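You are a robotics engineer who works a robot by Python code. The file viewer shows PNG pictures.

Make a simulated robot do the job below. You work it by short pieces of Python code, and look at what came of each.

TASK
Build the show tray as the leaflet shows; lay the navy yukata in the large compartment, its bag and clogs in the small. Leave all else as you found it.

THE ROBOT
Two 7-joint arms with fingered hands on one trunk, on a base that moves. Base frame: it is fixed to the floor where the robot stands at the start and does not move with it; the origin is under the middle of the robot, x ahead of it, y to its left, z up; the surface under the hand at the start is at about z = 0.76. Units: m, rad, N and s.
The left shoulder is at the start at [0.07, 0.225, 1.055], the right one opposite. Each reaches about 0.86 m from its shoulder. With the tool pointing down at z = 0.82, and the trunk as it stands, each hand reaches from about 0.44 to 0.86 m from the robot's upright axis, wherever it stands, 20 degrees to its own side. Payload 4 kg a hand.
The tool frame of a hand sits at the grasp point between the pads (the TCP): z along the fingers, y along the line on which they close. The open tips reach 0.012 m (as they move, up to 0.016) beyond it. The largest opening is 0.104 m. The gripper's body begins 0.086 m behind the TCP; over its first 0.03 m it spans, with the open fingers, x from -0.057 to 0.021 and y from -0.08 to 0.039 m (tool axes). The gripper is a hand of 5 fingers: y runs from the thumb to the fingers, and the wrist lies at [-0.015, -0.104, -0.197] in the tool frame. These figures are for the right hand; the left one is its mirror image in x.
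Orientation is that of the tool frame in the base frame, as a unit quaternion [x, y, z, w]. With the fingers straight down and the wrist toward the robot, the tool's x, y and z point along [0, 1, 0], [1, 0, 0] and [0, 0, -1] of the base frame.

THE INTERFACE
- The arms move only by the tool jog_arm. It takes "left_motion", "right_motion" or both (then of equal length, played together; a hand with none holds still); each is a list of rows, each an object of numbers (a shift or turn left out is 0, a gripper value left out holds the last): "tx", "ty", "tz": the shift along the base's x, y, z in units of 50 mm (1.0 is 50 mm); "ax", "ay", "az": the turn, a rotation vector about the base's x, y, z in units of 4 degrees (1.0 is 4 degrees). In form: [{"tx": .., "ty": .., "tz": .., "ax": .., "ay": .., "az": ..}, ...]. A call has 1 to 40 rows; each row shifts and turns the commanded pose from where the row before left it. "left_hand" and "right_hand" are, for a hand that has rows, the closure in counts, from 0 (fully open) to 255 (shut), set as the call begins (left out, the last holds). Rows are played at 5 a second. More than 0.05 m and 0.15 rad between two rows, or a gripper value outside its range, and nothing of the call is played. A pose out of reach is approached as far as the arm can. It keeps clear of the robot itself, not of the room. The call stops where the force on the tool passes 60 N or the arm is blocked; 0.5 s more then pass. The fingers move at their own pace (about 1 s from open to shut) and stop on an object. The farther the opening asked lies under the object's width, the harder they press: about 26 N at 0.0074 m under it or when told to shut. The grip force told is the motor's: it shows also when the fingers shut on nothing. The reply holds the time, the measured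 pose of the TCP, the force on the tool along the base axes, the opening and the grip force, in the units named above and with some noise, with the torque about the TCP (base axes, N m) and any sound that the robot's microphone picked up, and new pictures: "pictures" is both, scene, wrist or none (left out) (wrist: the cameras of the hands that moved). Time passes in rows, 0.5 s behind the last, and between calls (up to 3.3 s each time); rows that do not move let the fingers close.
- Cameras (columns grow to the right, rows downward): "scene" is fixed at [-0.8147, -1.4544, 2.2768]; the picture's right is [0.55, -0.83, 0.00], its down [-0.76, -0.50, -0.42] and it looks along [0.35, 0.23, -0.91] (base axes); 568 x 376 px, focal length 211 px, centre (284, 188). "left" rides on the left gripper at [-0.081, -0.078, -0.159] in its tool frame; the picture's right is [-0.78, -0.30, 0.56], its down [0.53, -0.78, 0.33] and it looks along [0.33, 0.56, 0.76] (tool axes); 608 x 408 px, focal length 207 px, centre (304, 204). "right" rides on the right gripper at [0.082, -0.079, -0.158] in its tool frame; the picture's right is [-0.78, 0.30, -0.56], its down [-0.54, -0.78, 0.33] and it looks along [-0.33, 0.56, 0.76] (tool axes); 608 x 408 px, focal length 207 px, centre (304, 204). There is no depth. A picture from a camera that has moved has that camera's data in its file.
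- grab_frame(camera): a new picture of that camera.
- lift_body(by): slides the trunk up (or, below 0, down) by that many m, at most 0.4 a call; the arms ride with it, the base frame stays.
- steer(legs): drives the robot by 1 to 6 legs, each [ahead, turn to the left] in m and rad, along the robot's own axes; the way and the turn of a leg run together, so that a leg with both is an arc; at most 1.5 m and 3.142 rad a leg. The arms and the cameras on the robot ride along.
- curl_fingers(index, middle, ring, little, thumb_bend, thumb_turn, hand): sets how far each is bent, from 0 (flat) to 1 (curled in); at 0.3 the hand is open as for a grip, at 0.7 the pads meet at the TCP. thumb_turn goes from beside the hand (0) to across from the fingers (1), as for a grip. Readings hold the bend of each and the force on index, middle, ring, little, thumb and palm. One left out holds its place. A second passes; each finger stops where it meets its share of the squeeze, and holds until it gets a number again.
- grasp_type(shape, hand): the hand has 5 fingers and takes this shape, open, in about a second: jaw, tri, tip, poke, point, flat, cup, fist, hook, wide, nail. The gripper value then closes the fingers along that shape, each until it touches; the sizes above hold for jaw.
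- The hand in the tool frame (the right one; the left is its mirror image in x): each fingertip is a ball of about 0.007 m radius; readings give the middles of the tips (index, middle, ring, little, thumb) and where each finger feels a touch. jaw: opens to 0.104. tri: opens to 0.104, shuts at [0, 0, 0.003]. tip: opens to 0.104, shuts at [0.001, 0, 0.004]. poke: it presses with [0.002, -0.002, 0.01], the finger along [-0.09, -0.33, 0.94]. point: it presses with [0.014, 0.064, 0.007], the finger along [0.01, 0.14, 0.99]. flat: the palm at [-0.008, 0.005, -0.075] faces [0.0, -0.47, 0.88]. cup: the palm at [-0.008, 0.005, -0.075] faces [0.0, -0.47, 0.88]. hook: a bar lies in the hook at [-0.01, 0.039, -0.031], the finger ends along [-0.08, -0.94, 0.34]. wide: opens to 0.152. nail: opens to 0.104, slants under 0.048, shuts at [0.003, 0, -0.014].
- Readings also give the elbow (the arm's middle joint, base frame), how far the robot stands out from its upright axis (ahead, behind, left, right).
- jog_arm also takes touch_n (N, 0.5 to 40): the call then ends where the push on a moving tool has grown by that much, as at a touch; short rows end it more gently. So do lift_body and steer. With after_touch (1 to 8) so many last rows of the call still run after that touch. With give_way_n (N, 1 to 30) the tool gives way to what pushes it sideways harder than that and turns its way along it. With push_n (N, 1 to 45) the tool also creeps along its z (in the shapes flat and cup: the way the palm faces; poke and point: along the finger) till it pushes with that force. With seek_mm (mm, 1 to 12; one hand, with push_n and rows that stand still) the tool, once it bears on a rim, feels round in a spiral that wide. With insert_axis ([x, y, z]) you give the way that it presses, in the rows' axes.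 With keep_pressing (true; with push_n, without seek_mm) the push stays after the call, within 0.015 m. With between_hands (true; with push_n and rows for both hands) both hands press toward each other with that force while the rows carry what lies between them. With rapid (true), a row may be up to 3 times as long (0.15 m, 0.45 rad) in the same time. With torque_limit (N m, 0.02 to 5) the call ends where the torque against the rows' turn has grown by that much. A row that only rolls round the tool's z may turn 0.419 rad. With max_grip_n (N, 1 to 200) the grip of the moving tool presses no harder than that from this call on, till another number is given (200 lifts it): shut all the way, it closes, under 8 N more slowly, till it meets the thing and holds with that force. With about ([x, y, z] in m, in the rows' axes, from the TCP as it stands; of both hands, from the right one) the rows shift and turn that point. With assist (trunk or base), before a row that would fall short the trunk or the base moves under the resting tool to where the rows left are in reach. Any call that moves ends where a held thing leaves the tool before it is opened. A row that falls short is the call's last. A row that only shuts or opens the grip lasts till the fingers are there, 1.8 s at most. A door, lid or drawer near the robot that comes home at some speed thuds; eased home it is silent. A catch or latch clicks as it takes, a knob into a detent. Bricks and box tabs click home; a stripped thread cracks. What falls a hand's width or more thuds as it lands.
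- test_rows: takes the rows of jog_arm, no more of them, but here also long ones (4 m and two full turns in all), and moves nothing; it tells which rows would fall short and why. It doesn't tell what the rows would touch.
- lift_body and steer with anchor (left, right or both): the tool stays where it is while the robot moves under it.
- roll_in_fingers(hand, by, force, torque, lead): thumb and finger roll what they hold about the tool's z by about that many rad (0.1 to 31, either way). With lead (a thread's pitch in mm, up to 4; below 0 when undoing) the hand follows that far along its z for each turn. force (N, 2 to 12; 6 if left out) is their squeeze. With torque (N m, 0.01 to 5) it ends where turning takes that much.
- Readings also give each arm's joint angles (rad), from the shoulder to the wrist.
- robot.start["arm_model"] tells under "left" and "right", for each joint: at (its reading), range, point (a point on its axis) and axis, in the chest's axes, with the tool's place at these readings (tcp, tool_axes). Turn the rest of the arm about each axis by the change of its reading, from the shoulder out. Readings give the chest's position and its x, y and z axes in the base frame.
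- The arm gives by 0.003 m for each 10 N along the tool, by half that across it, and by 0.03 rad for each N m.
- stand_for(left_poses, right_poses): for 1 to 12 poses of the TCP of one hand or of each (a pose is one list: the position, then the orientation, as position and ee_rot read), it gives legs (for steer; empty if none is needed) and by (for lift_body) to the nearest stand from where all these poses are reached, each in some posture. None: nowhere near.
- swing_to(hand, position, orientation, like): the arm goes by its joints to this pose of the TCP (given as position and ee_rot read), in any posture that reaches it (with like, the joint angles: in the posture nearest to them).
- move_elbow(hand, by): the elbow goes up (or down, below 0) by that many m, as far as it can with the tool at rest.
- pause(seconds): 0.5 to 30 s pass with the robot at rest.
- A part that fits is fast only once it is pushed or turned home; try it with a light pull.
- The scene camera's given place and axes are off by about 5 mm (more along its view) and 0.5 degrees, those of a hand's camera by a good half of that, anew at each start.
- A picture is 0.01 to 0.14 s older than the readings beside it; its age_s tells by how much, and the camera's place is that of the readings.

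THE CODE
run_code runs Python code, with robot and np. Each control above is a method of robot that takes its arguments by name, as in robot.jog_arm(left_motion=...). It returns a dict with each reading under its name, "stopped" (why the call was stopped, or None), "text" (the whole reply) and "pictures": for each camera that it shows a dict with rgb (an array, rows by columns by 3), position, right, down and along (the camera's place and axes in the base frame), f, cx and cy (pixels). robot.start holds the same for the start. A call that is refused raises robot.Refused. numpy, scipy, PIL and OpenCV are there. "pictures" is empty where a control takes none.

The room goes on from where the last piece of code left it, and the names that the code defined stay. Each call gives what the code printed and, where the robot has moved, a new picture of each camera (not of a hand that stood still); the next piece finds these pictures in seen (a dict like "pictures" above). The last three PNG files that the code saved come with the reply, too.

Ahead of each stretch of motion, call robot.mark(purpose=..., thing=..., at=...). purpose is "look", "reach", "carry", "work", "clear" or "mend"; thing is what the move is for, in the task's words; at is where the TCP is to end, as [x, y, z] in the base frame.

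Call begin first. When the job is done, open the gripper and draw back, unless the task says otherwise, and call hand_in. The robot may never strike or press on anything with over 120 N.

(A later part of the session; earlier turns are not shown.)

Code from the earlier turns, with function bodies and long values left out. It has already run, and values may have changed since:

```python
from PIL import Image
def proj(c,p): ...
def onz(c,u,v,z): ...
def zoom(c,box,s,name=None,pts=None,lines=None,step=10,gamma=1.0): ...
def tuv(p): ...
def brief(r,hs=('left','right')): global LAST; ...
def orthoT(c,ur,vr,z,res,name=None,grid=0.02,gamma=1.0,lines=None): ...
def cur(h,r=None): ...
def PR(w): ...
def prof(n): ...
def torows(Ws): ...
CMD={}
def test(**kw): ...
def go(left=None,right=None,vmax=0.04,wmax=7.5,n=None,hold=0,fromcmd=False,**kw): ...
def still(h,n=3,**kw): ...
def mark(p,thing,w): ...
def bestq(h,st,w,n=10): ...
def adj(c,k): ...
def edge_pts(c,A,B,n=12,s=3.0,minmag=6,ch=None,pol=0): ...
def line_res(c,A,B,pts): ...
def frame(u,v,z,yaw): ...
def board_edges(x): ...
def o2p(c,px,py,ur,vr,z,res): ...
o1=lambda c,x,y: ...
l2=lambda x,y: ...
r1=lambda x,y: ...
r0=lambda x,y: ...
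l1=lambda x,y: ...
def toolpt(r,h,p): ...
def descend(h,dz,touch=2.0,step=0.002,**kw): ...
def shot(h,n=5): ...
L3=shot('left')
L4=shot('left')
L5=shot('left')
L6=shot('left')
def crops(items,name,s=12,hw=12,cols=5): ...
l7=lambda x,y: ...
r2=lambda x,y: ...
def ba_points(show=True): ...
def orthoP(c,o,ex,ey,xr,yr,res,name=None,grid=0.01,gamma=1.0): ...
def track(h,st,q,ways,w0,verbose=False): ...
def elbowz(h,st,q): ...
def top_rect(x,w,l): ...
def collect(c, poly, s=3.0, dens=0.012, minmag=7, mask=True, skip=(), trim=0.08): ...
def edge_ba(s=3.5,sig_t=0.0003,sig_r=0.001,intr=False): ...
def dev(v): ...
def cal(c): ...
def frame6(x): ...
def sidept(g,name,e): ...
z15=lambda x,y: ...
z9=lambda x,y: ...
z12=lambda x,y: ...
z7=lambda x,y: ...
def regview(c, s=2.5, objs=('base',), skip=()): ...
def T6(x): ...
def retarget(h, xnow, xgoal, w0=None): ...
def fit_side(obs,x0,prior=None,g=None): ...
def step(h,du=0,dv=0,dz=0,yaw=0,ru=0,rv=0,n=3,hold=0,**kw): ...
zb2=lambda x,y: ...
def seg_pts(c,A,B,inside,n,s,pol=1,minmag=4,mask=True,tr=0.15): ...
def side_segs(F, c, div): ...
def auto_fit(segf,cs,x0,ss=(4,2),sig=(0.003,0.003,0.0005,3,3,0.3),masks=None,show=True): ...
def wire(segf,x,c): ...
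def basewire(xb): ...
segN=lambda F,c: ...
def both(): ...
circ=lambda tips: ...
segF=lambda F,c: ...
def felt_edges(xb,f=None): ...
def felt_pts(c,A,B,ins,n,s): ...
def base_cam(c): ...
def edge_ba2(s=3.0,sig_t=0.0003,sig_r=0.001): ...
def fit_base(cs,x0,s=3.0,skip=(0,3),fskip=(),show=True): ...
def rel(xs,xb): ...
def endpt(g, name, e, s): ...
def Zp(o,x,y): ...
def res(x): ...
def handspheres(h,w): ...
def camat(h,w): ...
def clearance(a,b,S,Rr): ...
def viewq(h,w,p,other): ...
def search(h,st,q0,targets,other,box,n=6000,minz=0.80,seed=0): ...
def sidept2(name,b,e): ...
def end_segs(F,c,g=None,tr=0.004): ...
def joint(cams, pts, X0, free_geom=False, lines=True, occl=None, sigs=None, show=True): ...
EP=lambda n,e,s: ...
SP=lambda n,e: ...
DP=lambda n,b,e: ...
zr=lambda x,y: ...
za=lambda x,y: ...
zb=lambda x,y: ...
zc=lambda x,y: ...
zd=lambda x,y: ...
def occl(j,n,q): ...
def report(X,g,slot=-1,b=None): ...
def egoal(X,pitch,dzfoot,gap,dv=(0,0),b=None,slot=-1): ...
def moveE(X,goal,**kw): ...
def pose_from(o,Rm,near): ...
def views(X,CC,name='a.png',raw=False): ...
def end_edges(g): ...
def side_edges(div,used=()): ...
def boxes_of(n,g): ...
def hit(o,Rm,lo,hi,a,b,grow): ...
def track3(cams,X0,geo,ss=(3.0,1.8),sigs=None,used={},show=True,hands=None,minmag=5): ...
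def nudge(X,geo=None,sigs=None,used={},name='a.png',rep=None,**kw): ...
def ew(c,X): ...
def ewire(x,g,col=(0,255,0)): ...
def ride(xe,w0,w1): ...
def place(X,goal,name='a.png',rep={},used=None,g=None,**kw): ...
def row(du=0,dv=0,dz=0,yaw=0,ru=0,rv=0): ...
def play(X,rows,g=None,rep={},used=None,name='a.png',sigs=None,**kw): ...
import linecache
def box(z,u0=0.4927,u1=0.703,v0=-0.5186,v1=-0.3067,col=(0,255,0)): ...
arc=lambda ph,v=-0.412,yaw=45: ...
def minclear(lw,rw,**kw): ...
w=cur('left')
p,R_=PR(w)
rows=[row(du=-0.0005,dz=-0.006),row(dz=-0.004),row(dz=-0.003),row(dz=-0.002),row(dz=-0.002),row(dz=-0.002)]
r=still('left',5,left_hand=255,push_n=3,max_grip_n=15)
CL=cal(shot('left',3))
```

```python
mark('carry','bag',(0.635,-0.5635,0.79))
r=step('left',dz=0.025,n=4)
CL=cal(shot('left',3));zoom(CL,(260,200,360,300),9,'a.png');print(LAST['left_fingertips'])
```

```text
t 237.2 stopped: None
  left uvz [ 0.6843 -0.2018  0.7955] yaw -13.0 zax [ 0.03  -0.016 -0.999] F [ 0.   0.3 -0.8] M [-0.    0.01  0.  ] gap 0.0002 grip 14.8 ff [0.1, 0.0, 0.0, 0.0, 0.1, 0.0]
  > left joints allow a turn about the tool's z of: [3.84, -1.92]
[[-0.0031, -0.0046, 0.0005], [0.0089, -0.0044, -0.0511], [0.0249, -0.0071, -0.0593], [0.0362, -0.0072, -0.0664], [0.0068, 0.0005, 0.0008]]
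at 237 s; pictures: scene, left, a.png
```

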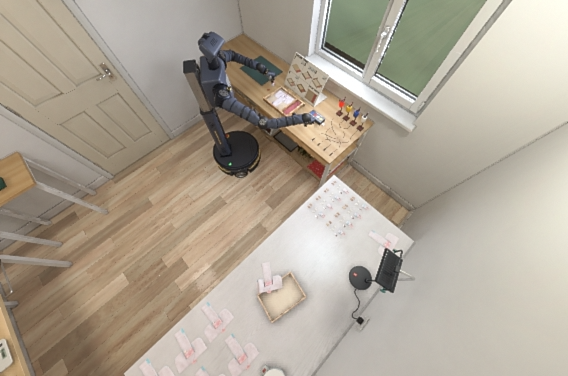

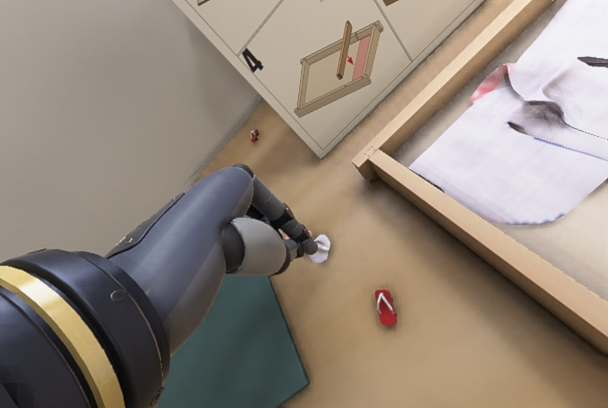

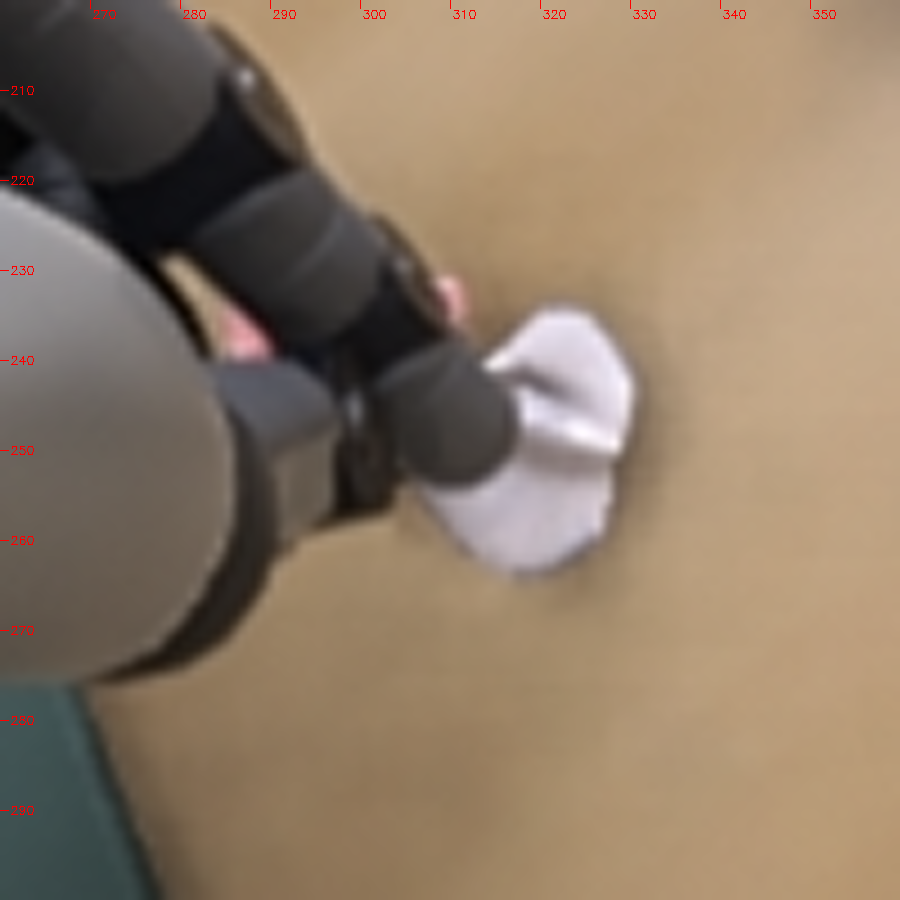

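```python
keys=sorted([k for k in linecache.cache if str(k).startswith('code')],key=lambda s:int(''.join(c for c in s if c.isdigit())))
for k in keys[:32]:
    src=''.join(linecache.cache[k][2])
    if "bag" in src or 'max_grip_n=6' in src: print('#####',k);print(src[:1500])
CL=cal(shot('left',3));orthoT(CL,(0.64,0.74),(-0.24,-0.14),0.764,0.00013,'b.png',grid=0.01);
Image.fromarray(np.vstack([np.hstack([zoom(globals()[k],(230,170,380,320),3) for k in ks]) for ks in (('L2','L3','L4'),('L5','L6','L7'))])).save('a.png')
```

```text
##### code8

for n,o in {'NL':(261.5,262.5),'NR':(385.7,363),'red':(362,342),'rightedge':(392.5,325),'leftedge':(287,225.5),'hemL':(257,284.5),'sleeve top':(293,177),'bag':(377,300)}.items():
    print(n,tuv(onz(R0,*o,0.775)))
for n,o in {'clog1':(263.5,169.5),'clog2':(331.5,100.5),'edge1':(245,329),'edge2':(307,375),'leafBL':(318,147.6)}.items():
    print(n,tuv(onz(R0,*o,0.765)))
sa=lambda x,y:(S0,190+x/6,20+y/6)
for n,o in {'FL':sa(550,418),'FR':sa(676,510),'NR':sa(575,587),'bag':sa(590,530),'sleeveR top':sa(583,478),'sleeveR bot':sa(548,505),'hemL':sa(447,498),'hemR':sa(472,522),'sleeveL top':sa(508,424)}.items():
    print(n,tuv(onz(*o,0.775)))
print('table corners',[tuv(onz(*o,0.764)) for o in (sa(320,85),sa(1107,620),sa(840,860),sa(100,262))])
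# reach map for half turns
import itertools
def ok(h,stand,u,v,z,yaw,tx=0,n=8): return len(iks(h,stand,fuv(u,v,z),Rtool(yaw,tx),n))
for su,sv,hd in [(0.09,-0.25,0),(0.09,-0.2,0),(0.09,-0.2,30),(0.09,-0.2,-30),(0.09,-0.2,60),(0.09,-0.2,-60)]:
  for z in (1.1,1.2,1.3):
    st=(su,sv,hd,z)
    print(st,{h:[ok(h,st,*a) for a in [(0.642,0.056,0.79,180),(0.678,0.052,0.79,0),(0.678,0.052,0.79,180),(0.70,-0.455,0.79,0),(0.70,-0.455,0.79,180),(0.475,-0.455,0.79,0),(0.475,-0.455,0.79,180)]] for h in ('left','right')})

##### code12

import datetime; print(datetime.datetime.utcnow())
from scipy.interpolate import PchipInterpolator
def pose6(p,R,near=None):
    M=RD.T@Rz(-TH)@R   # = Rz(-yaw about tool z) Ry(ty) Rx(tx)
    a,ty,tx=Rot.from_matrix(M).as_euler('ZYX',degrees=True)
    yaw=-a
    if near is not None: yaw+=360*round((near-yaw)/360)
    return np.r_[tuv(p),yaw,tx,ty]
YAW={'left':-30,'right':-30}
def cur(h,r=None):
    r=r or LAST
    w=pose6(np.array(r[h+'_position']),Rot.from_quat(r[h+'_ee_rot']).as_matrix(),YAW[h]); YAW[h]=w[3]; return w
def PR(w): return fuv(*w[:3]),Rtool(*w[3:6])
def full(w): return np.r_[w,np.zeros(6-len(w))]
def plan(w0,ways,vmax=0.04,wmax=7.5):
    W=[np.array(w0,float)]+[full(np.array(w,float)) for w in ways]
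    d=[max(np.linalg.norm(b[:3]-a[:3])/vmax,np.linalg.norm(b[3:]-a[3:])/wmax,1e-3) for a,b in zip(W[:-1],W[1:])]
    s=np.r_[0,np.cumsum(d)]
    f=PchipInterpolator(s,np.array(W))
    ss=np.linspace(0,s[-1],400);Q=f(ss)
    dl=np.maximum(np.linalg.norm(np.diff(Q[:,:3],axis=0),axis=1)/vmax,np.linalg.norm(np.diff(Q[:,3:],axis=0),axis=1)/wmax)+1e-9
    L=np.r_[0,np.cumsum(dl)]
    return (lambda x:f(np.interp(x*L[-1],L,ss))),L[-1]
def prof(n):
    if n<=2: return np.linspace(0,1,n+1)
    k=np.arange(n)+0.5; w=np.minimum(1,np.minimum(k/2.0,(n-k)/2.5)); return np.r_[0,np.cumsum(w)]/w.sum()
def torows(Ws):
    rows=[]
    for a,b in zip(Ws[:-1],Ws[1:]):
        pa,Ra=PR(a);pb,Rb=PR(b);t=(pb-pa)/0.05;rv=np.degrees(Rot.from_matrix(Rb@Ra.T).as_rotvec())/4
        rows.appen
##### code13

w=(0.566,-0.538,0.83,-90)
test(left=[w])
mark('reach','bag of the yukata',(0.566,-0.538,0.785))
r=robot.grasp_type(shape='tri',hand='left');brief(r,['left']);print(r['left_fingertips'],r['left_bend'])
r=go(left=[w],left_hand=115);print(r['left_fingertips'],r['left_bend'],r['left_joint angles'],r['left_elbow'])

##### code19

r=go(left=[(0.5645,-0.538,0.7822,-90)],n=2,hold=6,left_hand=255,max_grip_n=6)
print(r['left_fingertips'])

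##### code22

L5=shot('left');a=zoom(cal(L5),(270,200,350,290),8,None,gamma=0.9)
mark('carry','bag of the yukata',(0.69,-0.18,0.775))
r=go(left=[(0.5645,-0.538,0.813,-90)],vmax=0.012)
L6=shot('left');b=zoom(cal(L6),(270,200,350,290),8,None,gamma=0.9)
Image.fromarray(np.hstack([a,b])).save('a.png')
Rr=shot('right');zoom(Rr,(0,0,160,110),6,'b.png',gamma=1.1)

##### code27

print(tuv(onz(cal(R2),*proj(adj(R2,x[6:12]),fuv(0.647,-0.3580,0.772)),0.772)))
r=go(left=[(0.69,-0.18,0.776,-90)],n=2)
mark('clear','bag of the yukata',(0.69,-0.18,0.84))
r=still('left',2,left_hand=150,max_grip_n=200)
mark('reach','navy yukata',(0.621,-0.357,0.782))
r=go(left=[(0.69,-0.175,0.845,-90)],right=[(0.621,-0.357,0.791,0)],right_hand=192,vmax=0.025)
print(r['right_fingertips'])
at 238 s; pictures: b.png, a.png
```

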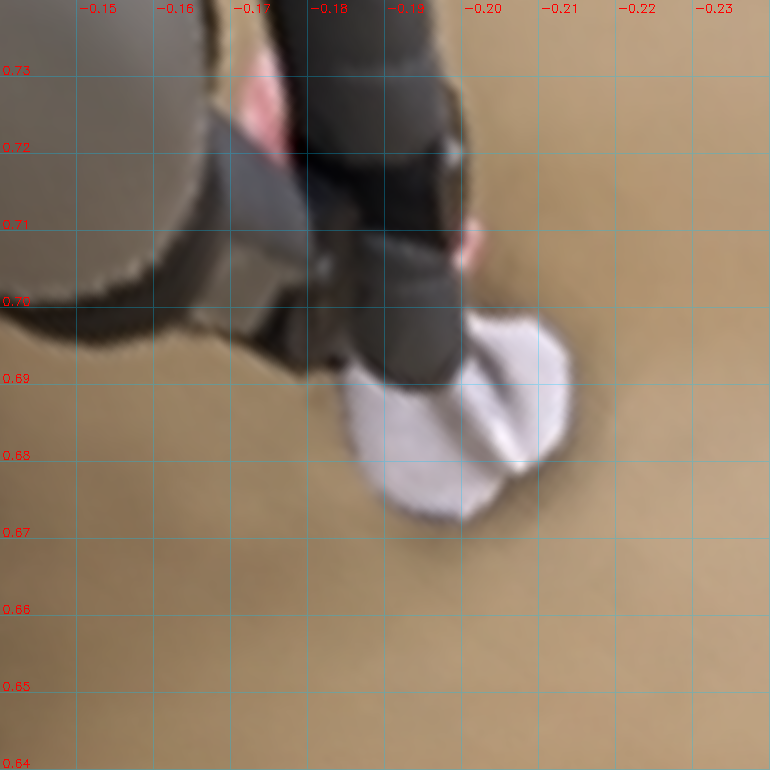

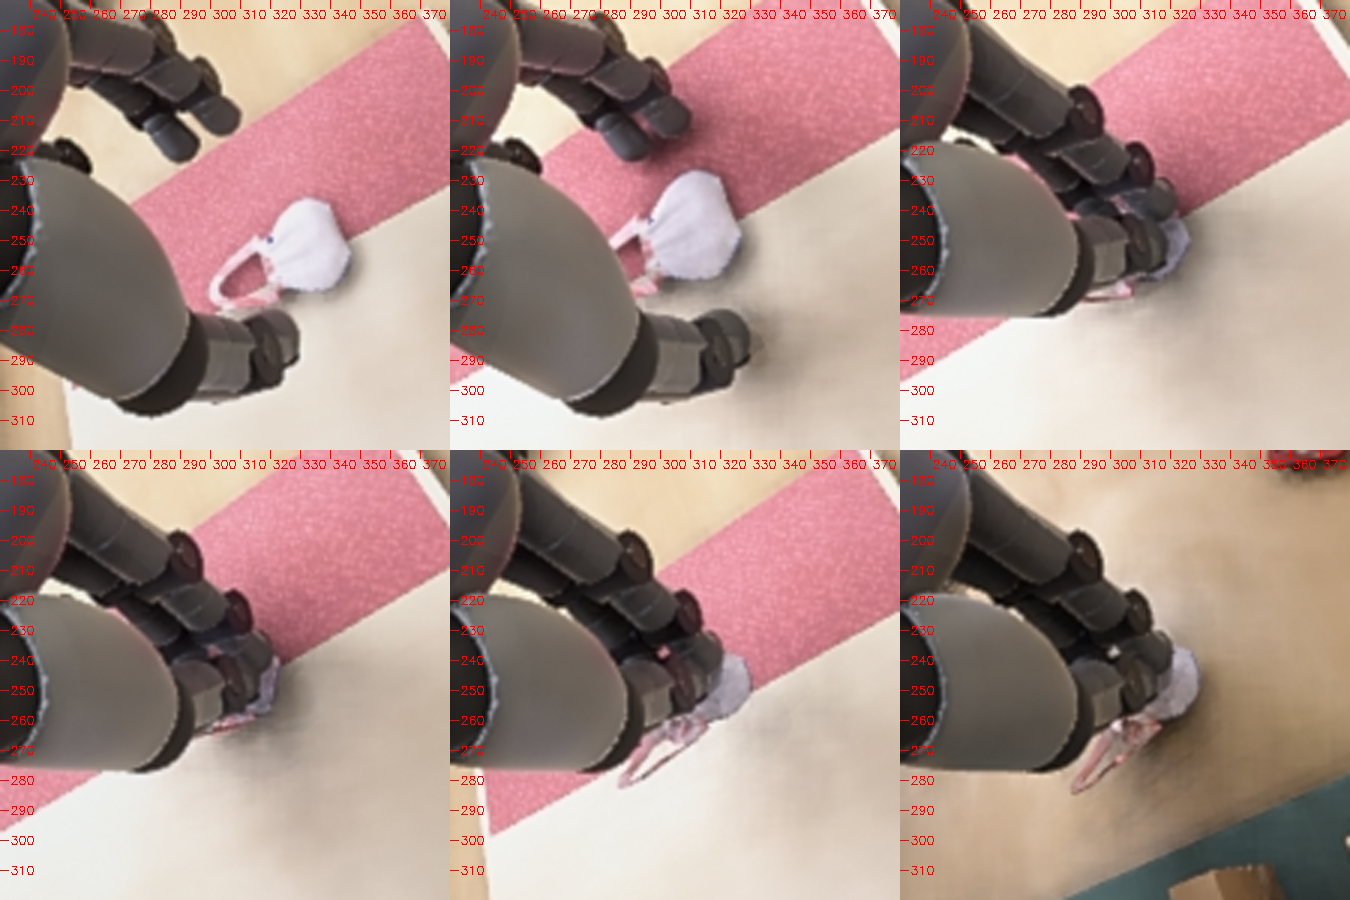

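```python
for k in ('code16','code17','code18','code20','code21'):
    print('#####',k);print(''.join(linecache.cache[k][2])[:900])
c=cal(L3);print(tuv(L3['tcp']),L3['tips'],L4['tips'],L5['tips'],L6['tips'],tuv(L5['tcp']))
orthoT(c,(0.52,0.62),(-0.59,-0.49),0.773,0.00013,'a.png',grid=0.01);
```

```text
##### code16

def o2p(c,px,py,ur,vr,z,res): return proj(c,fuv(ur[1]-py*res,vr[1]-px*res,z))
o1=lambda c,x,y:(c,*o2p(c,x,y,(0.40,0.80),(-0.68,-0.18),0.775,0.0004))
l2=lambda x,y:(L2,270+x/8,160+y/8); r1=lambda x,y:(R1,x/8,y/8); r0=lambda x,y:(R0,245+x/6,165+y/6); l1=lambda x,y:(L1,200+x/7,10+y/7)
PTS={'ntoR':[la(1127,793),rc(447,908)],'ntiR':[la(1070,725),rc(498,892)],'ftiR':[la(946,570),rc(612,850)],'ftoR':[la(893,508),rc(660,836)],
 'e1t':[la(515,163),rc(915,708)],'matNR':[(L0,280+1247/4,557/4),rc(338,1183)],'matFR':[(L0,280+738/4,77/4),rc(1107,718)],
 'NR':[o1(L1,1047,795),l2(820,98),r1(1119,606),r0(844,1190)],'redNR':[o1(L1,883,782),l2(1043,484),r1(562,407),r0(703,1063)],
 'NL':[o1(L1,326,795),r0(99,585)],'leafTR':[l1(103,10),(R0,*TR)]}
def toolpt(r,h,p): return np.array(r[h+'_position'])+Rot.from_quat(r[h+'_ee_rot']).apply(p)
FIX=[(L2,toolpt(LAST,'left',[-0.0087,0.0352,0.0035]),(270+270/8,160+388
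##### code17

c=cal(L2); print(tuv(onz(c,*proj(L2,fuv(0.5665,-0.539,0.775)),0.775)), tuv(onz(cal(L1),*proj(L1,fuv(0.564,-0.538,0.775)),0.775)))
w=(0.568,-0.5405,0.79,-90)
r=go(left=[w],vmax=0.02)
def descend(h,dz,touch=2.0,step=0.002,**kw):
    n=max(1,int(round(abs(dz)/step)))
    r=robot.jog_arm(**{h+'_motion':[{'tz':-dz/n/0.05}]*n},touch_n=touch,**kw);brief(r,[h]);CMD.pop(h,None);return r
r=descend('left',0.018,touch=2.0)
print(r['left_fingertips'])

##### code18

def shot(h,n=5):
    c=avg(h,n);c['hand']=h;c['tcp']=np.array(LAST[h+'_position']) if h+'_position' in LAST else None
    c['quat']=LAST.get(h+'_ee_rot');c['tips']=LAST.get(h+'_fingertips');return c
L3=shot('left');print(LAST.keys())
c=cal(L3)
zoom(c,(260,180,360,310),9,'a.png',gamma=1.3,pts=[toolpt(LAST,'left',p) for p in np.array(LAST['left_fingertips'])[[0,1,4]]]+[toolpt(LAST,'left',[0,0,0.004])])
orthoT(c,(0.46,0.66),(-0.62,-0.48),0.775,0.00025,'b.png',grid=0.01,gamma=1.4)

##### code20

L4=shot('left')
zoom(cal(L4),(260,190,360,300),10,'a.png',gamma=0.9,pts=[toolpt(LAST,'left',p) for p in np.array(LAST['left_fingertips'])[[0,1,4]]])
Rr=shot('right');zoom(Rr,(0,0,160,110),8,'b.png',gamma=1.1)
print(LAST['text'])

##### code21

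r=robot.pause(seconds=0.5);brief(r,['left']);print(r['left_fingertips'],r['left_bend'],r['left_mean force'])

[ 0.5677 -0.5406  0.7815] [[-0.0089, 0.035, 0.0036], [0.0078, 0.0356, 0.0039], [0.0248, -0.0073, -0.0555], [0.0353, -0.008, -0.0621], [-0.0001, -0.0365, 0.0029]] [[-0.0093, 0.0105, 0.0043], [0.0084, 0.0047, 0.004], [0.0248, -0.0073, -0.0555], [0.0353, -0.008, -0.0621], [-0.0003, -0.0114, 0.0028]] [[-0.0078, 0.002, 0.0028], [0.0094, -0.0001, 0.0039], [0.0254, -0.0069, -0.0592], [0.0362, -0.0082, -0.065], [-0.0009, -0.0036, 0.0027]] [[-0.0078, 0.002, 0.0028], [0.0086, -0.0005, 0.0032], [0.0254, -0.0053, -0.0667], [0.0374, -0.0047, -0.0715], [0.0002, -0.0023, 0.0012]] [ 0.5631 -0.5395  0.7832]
at 238 s; pictures: a.png
```

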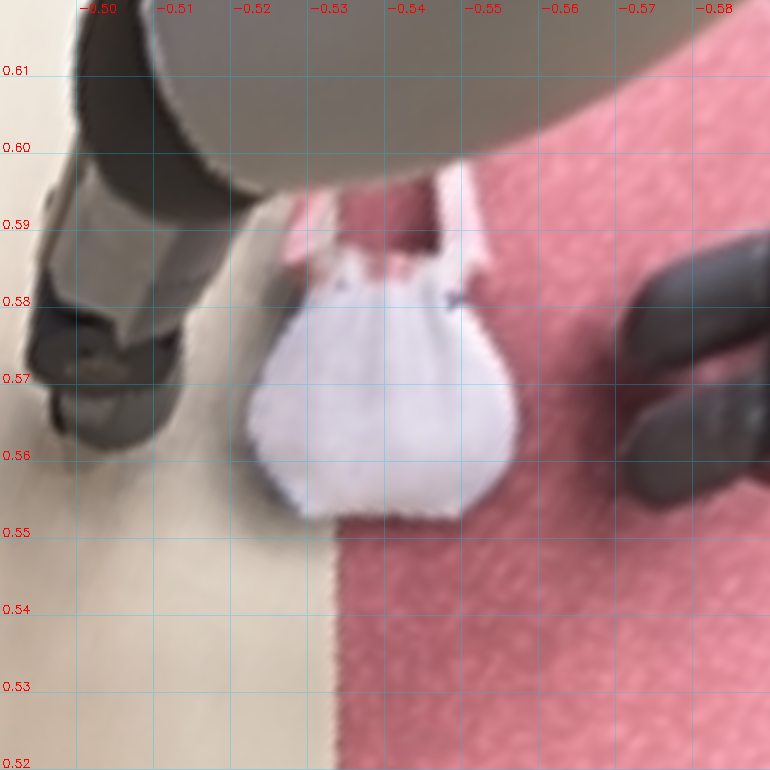

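```python
mark('mend','bag',(0.686,-0.2,0.772))
r=robot.grasp_type(shape='tri',hand='left');brief(r,['left'])
r=go(left=[(0.6855,-0.2005,0.793,-40,-1,0),(0.686,-0.2,0.781,-55,-1,0)],vmax=0.018,left_hand=150,max_grip_n=200)
w=cur('left');p,R_=PR(w);print(LAST['left_fingertips']);print(np.round([tuv(p+R_@np.array(t)) for t in LAST['left_fingertips']],4))
CL=cal(shot('left',3));orthoT(CL,(0.64,0.74),(-0.25,-0.15),0.764,0.00013,'b.png',grid=0.01);
```

```text
t 238.6 stopped: None
  left uvz [ 0.6845 -0.2019  0.7953] yaw -13.0 zax [ 0.03  -0.016 -0.999] F [ 0.2 -0.9 -0.5] M [-0.01 -0.02  0.01] gap 0.0945 grip 0.0 ff [0.0, 0.1, 0.0, 0.0, 0.0, 0.0]
t 240.7 stopped: None
  left uvz [ 0.6865 -0.2021  0.7799] yaw -54.8 zax [ 0.014 -0.007 -1.   ] F [ 0.2 -0.5  1. ] M [-0.03 -0.01 -0.02] gap 0.0411 grip 0.1 ff [0.0, 0.1, 0.0, 0.0, 0.0, 0.0]
  > left joints allow a turn about the tool's z of: [3.142, -1.745]
[[-0.0079, 0.0281, 0.0043], [0.0091, 0.0287, 0.0036], [0.0255, -0.0069, -0.0548], [0.0352, -0.0073, -0.0615], [0.0002, -0.0288, 0.003]]
[[ 0.6963 -0.2296  0.7759]
 [ 0.7106 -0.2203  0.7768]
 [ 0.7026 -0.1813  0.8348]
 [ 0.7102 -0.1754  0.8416]
 [ 0.6701 -0.1785  0.7765]]
at 241 s; pictures: scene, left, b.png
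```

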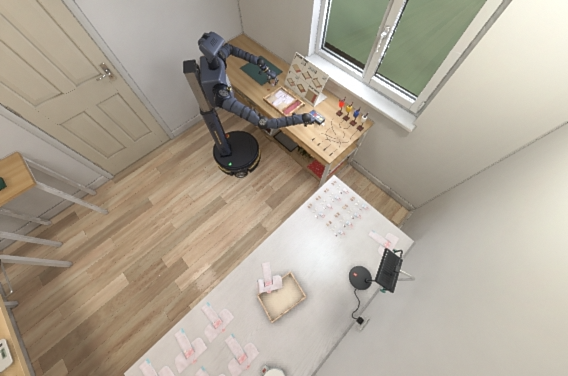

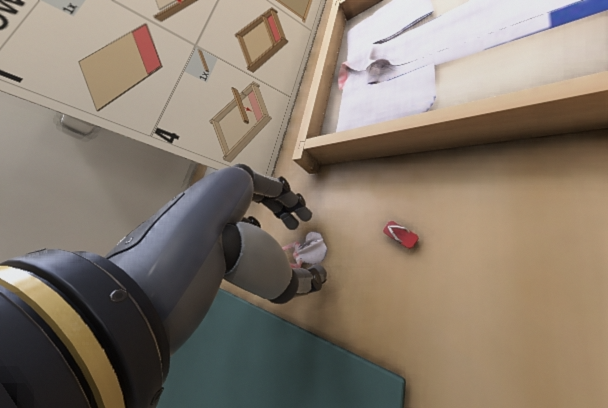

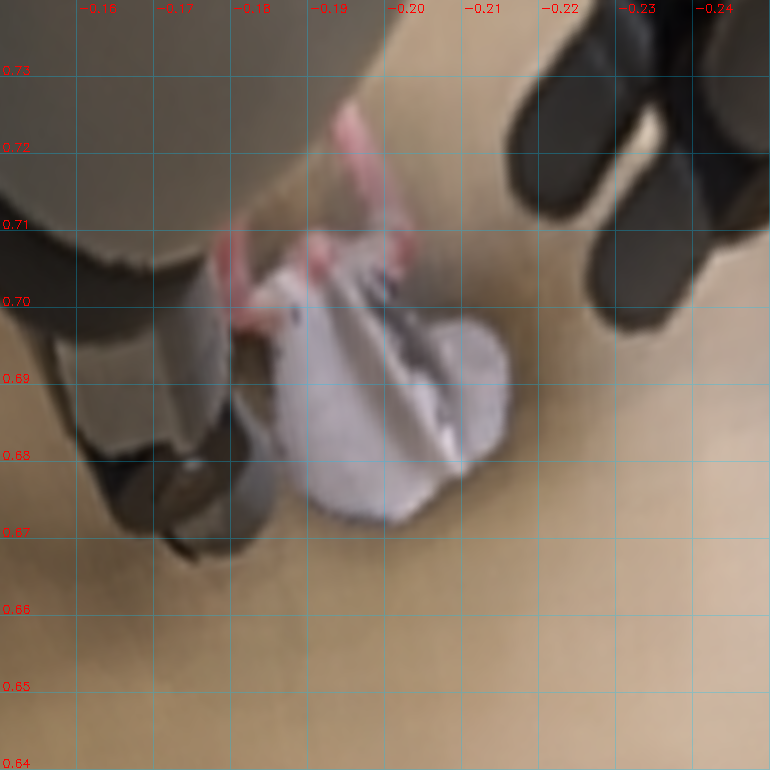

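```python
rows=[row(dv=0.001,dz=-0.004),row(dz=-0.0025),row(dz=-0.0015),row(dz=-0.0015),row(dz=-0.0015)]
r=robot.jog_arm(left_motion=rows,touch_n=1.5);brief(r,['left']);CMD.pop('left',None)
r=still('left',7,left_hand=255,max_grip_n=6,push_n=1.5);print(LAST['left_fingertips'])
CL=cal(shot('left',3));zoom(CL,(260,200,360,300),9,'a.png',gamma=0.8);
```

```text
t 242.1 stopped: stopped in row 5 (left hand): the force on the tool changed by as much as was asked; the commanded pose now lies on the row's line, as far along as the tool got
  left uvz [ 0.6861 -0.1991  0.7727] yaw -54.7 zax [ 0.012 -0.008 -1.   ] F [ 0.1 -0.7 -0.3] M [ 0.03  0.01 -0.03] gap 0.0416 grip 0.0 ff [0.0, 0.1, 0.0, 0.0, 0.4, 0.1]
  > left_touch: [-, -, -, -, [-0.0029, -0.0325, 0.012]]
  > left joints allow a turn about the tool's z of: [3.142, -1.745]
  > stopped in row 5 (left hand): the force on the tool changed by as much as was asked; the commanded pose now lies on the row's line, as far along as the tool got
t 245.0 stopped: None
  left uvz [ 0.686  -0.1999  0.7743] yaw -54.5 zax [ 0.011 -0.006 -1.   ] F [-0.  -0.4  2. ] M [-0.   -0.03  0.01] gap 0.0 grip 6.1 ff [0.0, 0.1, 0.0, 0.0, 0.0, 0.1]
  > left joints allow a turn about the tool's z of: [3.142, -1.745]
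[[-0.009, 0.0009, 0.0042], [0.0094, -0.001, 0.0041], [0.0239, -0.0075, -0.0622], [0.0358, -0.0068, -0.0682], [0.0002, -0.0017, 0.0031]]
at 245 s; pictures: scene, left, a.png
```

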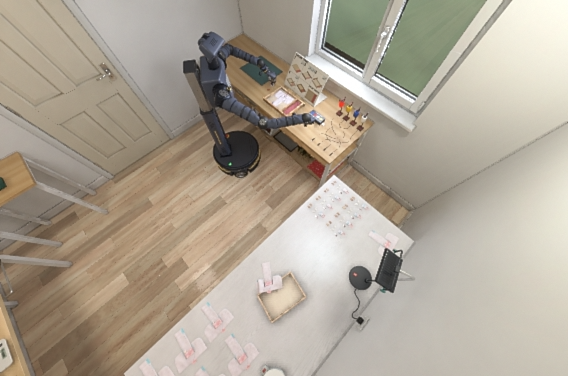

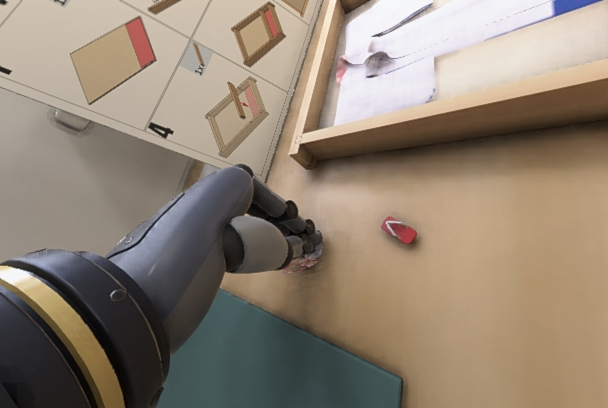

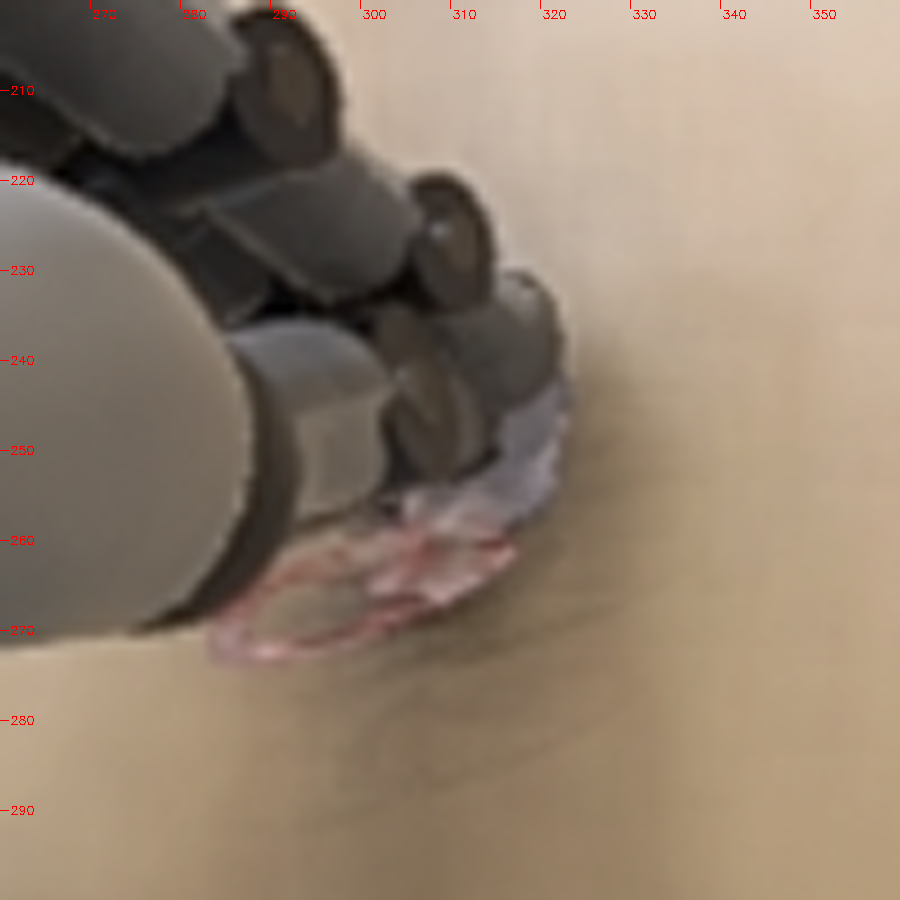

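```python
mark('carry','bag',(0.635,-0.5635,0.79))
r=go(left=[(0.686,-0.2,0.81,-55,-0.5,0)],vmax=0.012)
CL=cal(shot('left',3));zoom(CL,(260,200,360,310),9,'a.png',gamma=0.8);print(LAST['left_fingertips'])
```

```text
t 246.7 stopped: None
  left uvz [ 0.6863 -0.2     0.8093] yaw -55.1 zax [ 0.008 -0.014 -1.   ] F [-0.3  0.  -1.3] M [-0.01  0.01  0.02] gap 0.0 grip 5.9 ff [0.0, 0.0, 0.0, 0.0, 0.0, 0.0]
  > left joints allow a turn about the tool's z of: [3.142, -2.618]
[[-0.009, 0.0009, 0.0042], [0.0095, -0.0015, 0.0038], [0.0245, -0.0045, -0.0655], [0.0371, -0.0057, -0.0689], [0.0002, -0.0017, 0.0031]]
at 247 s; pictures: scene, left, a.png
```

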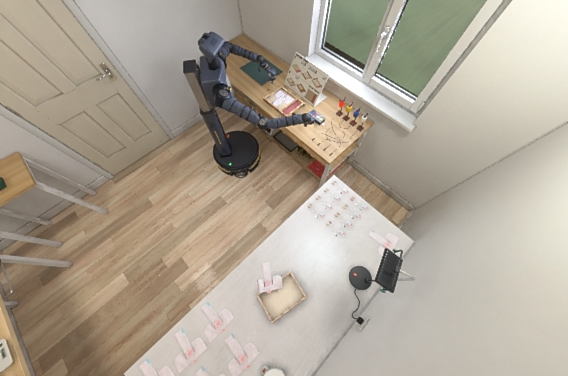

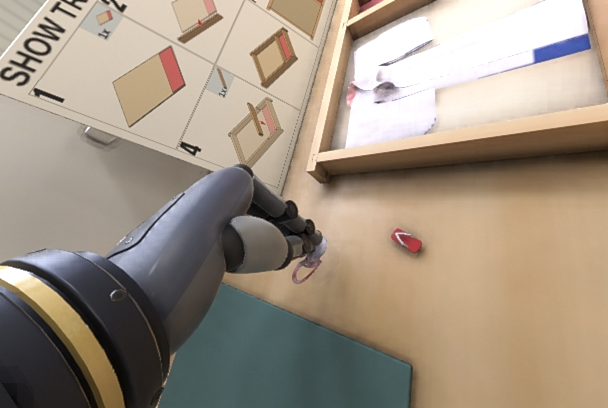

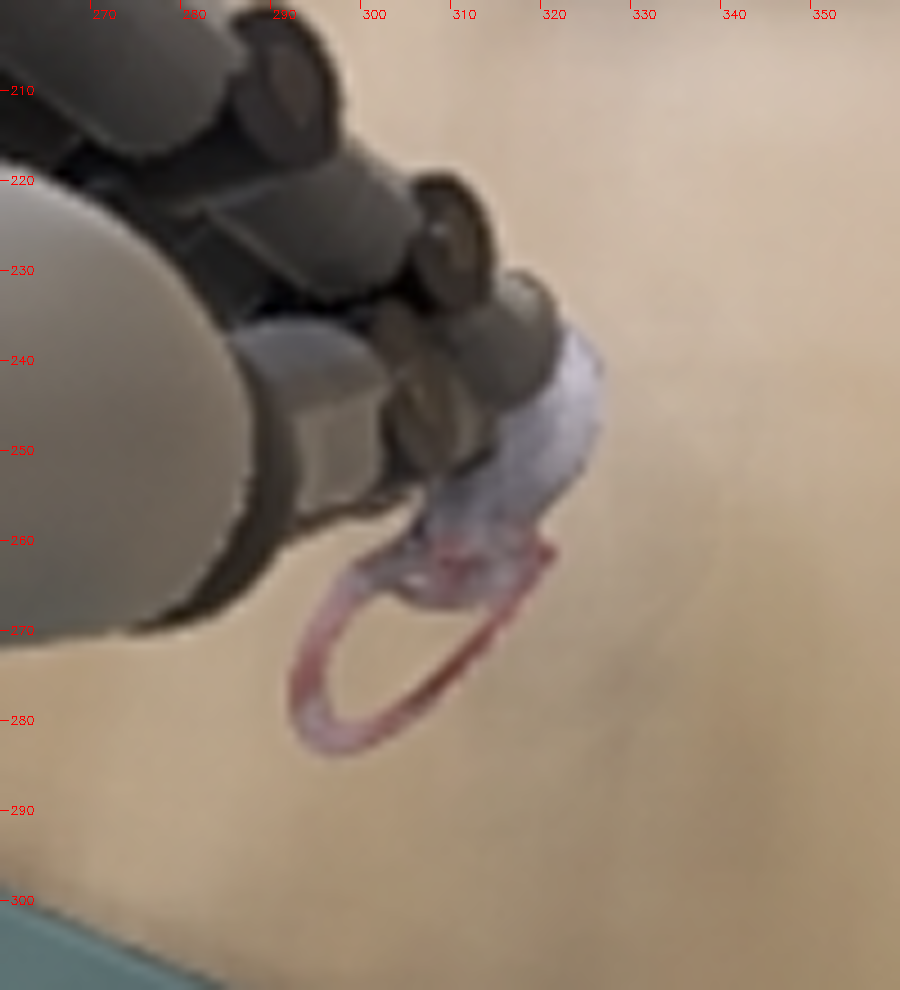

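```python
ways=[(0.675,-0.25,0.86,-65,0,0),(0.632,-0.52,0.858,-97,0,0),(0.628,-0.5615,0.812,-100,0,0)]
test(left=ways+[(0.628,-0.5615,0.788,-100,0,0)])
mark('carry','bag',(0.628,-0.5615,0.79))
r=go(left=ways,vmax=0.035)
CL,CR=both()
SB=lambda z:box(z,0.4927,0.7025,-0.5965,-0.5305)
zoom(CL,(215,150,435,330),5,'a.png',gamma=0.8,lines=SB(0.7697));zoom(CR,(90,0,280,110),6,'b.png',gamma=1.1,lines=SB(0.7697));
```

```text
14 rows: every row is in reach
left fingertips at the last pose, as now bent (base frame): [[0.491, -0.675, 0.783], [0.509, -0.679, 0.783], [0.525, -0.682, 0.852], [0.536, -0.686, 0.857], [0.5, -0.677, 0.784]]
t 250.2 stopped: None
  left uvz [ 0.6271 -0.5622  0.8119] yaw -100.1 zax [ 0.002  0.    -1.   ] F [ 0.7  0.6 -0.3] M [-0.    0.02 -0.01] gap 0.0 grip 5.9 ff [0.0, 0.0, 0.1, 0.0, 0.1, 0.0]
  > left joints allow a turn about the tool's z of: [0.349, -2.094]
at 250 s; pictures: scene, left, a.png, b.png
```

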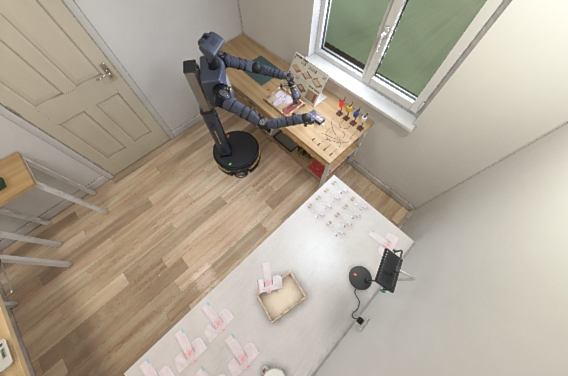

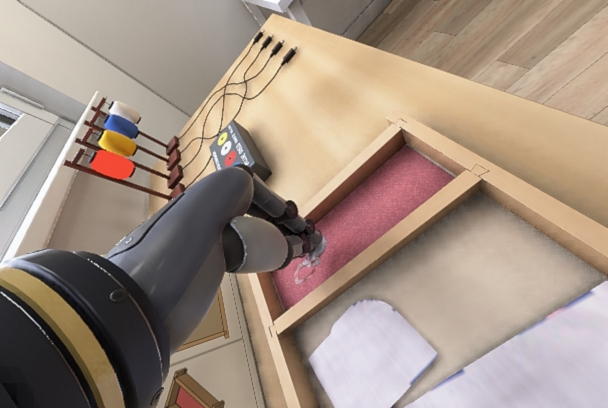

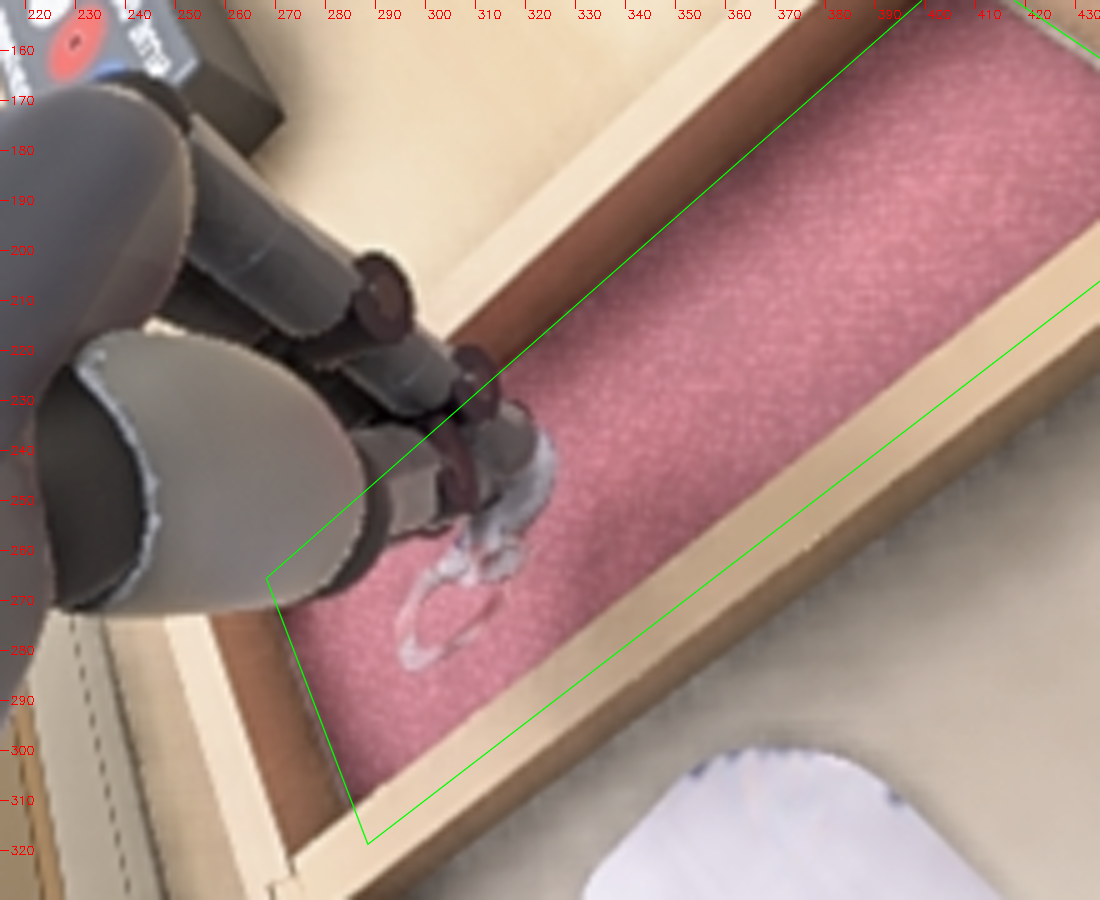

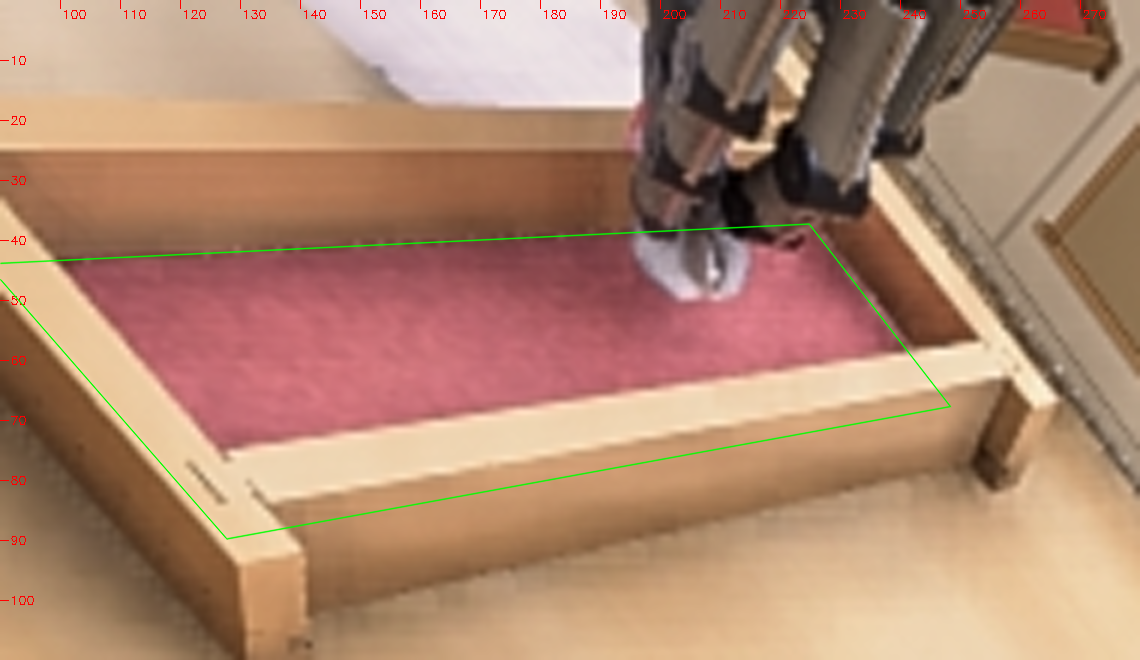

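```python
w=cur('left')
for nm,q in (('tip',(297.5,282.5)),('neck',(314,263)),('pouch',(324,245))):
    print(nm)
    for z in (0.785,0.795,0.805,0.815,0.825,0.835,0.845):
        p=onz(CL,*q,z);print('   ',(tuv(p)-w[:3]).round(4),'d',np.linalg.norm(tuv(p)-w[:3]).round(3),proj(CR,p).round(1))
zoom(CR,(180,0,240,58),16,'b.png',gamma=0.8);
```

```text
tip
    [ 0.0388  0.0134 -0.0269] d 0.049 [217.4  39. ]
    [ 0.033   0.0176 -0.0169] d 0.041 [214.3  31.2]
    [ 0.0273  0.0218 -0.0069] d 0.036 [210.9  22.9]
    [0.0215 0.0259 0.0031] d 0.034 [207.3  13.9]
    [0.0158 0.0301 0.0131] d 0.036 [203.4   4.2]
    [0.01   0.0343 0.0231] d 0.043 [199.2  -6.3]
    [0.0043 0.0385 0.0331] d 0.051 [194.6 -17.6]
neck
    [ 0.0126  0.0085 -0.0269] d 0.031 [206.3  42.3]
    [ 0.0083  0.013  -0.0169] d 0.023 [203.3  34.1]
    [ 0.004   0.0174 -0.0069] d 0.019 [200.   25.3]
    [-0.0003  0.0219  0.0031] d 0.022 [196.6  15.9]
    [-0.0046  0.0263  0.0131] d 0.03 [192.8   5.7]
    [-0.0089  0.0307  0.0231] d 0.039 [188.8  -5.2]
    [-0.0133  0.0352  0.0331] d 0.05 [184.4 -17.1]
pouch
    [-0.0062  0.0005 -0.0269] d 0.028 [199.6  47.4]
    [-0.0095  0.0054 -0.0169] d 0.02 [196.6  38.8]
    [-0.0128  0.0103 -0.0069] d 0.018 [193.5  29.6]
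    [-0.0161  0.0152  0.0031] d 0.022 [190.1  19.7]
    [-0.0194  0.0201  0.0131] d 0.031 [186.4   9.2]
    [-0.0226  0.0249  0.0231] d 0.041 [182.5  -2.2]
    [-0.0259  0.0298  0.0331] d 0.052 [178.2 -14.5]
at 250 s; pictures: b.png
```

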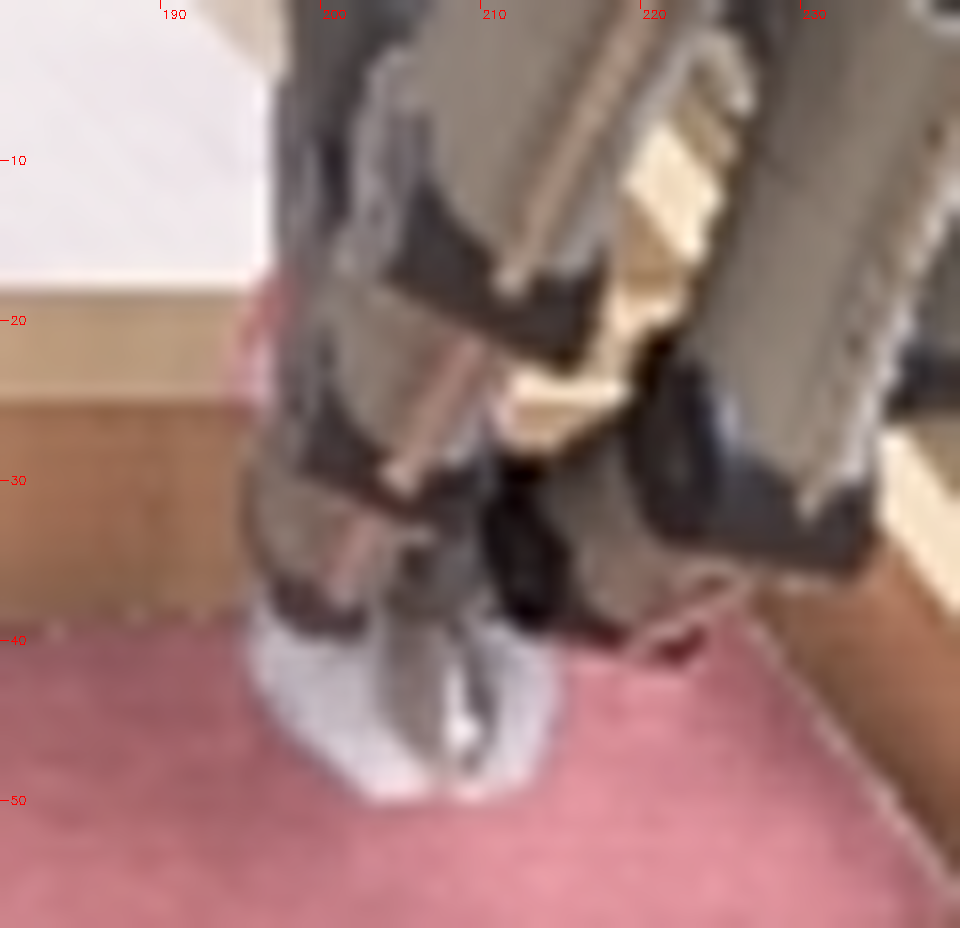

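```python
ways=[(0.645,-0.5635,0.812,-40,0,0),(0.657,-0.5655,0.804,3,0,0),(0.658,-0.5655,0.789,5,0,0)]
test(left=ways)
mark('carry','bag',ways[-1][:3])
r=go(left=ways,vmax=0.012,wmax=8)
CL,CR=both()
zoom(CL,(235,170,415,330),6,'a.png',gamma=0.8,lines=SB(0.7697));zoom(CR,(90,0,280,110),6,'b.png',gamma=1.0,lines=SB(0.7697));
```

```text
17 rows: every row is in reach
left fingertips at the last pose, as now bent (base frame): [[0.529, -0.696, 0.785], [0.528, -0.678, 0.785], [0.527, -0.662, 0.853], [0.528, -0.65, 0.858], [0.529, -0.687, 0.786]]
t 254.0 stopped: None
  left uvz [ 0.6574 -0.5644  0.7891] yaw 4.8 zax [-0.002 -0.003 -1.   ] F [ 0.4  0.1 -0.9] M [0.   0.   0.01] gap 0.0 grip 5.7 ff [0.0, 0.1, 0.0, 0.1, 0.0, 0.1]
  > left joints allow a turn about the tool's z of: [1.92, -0.175]
at 254 s; pictures: scene, left, a.png, b.png
```

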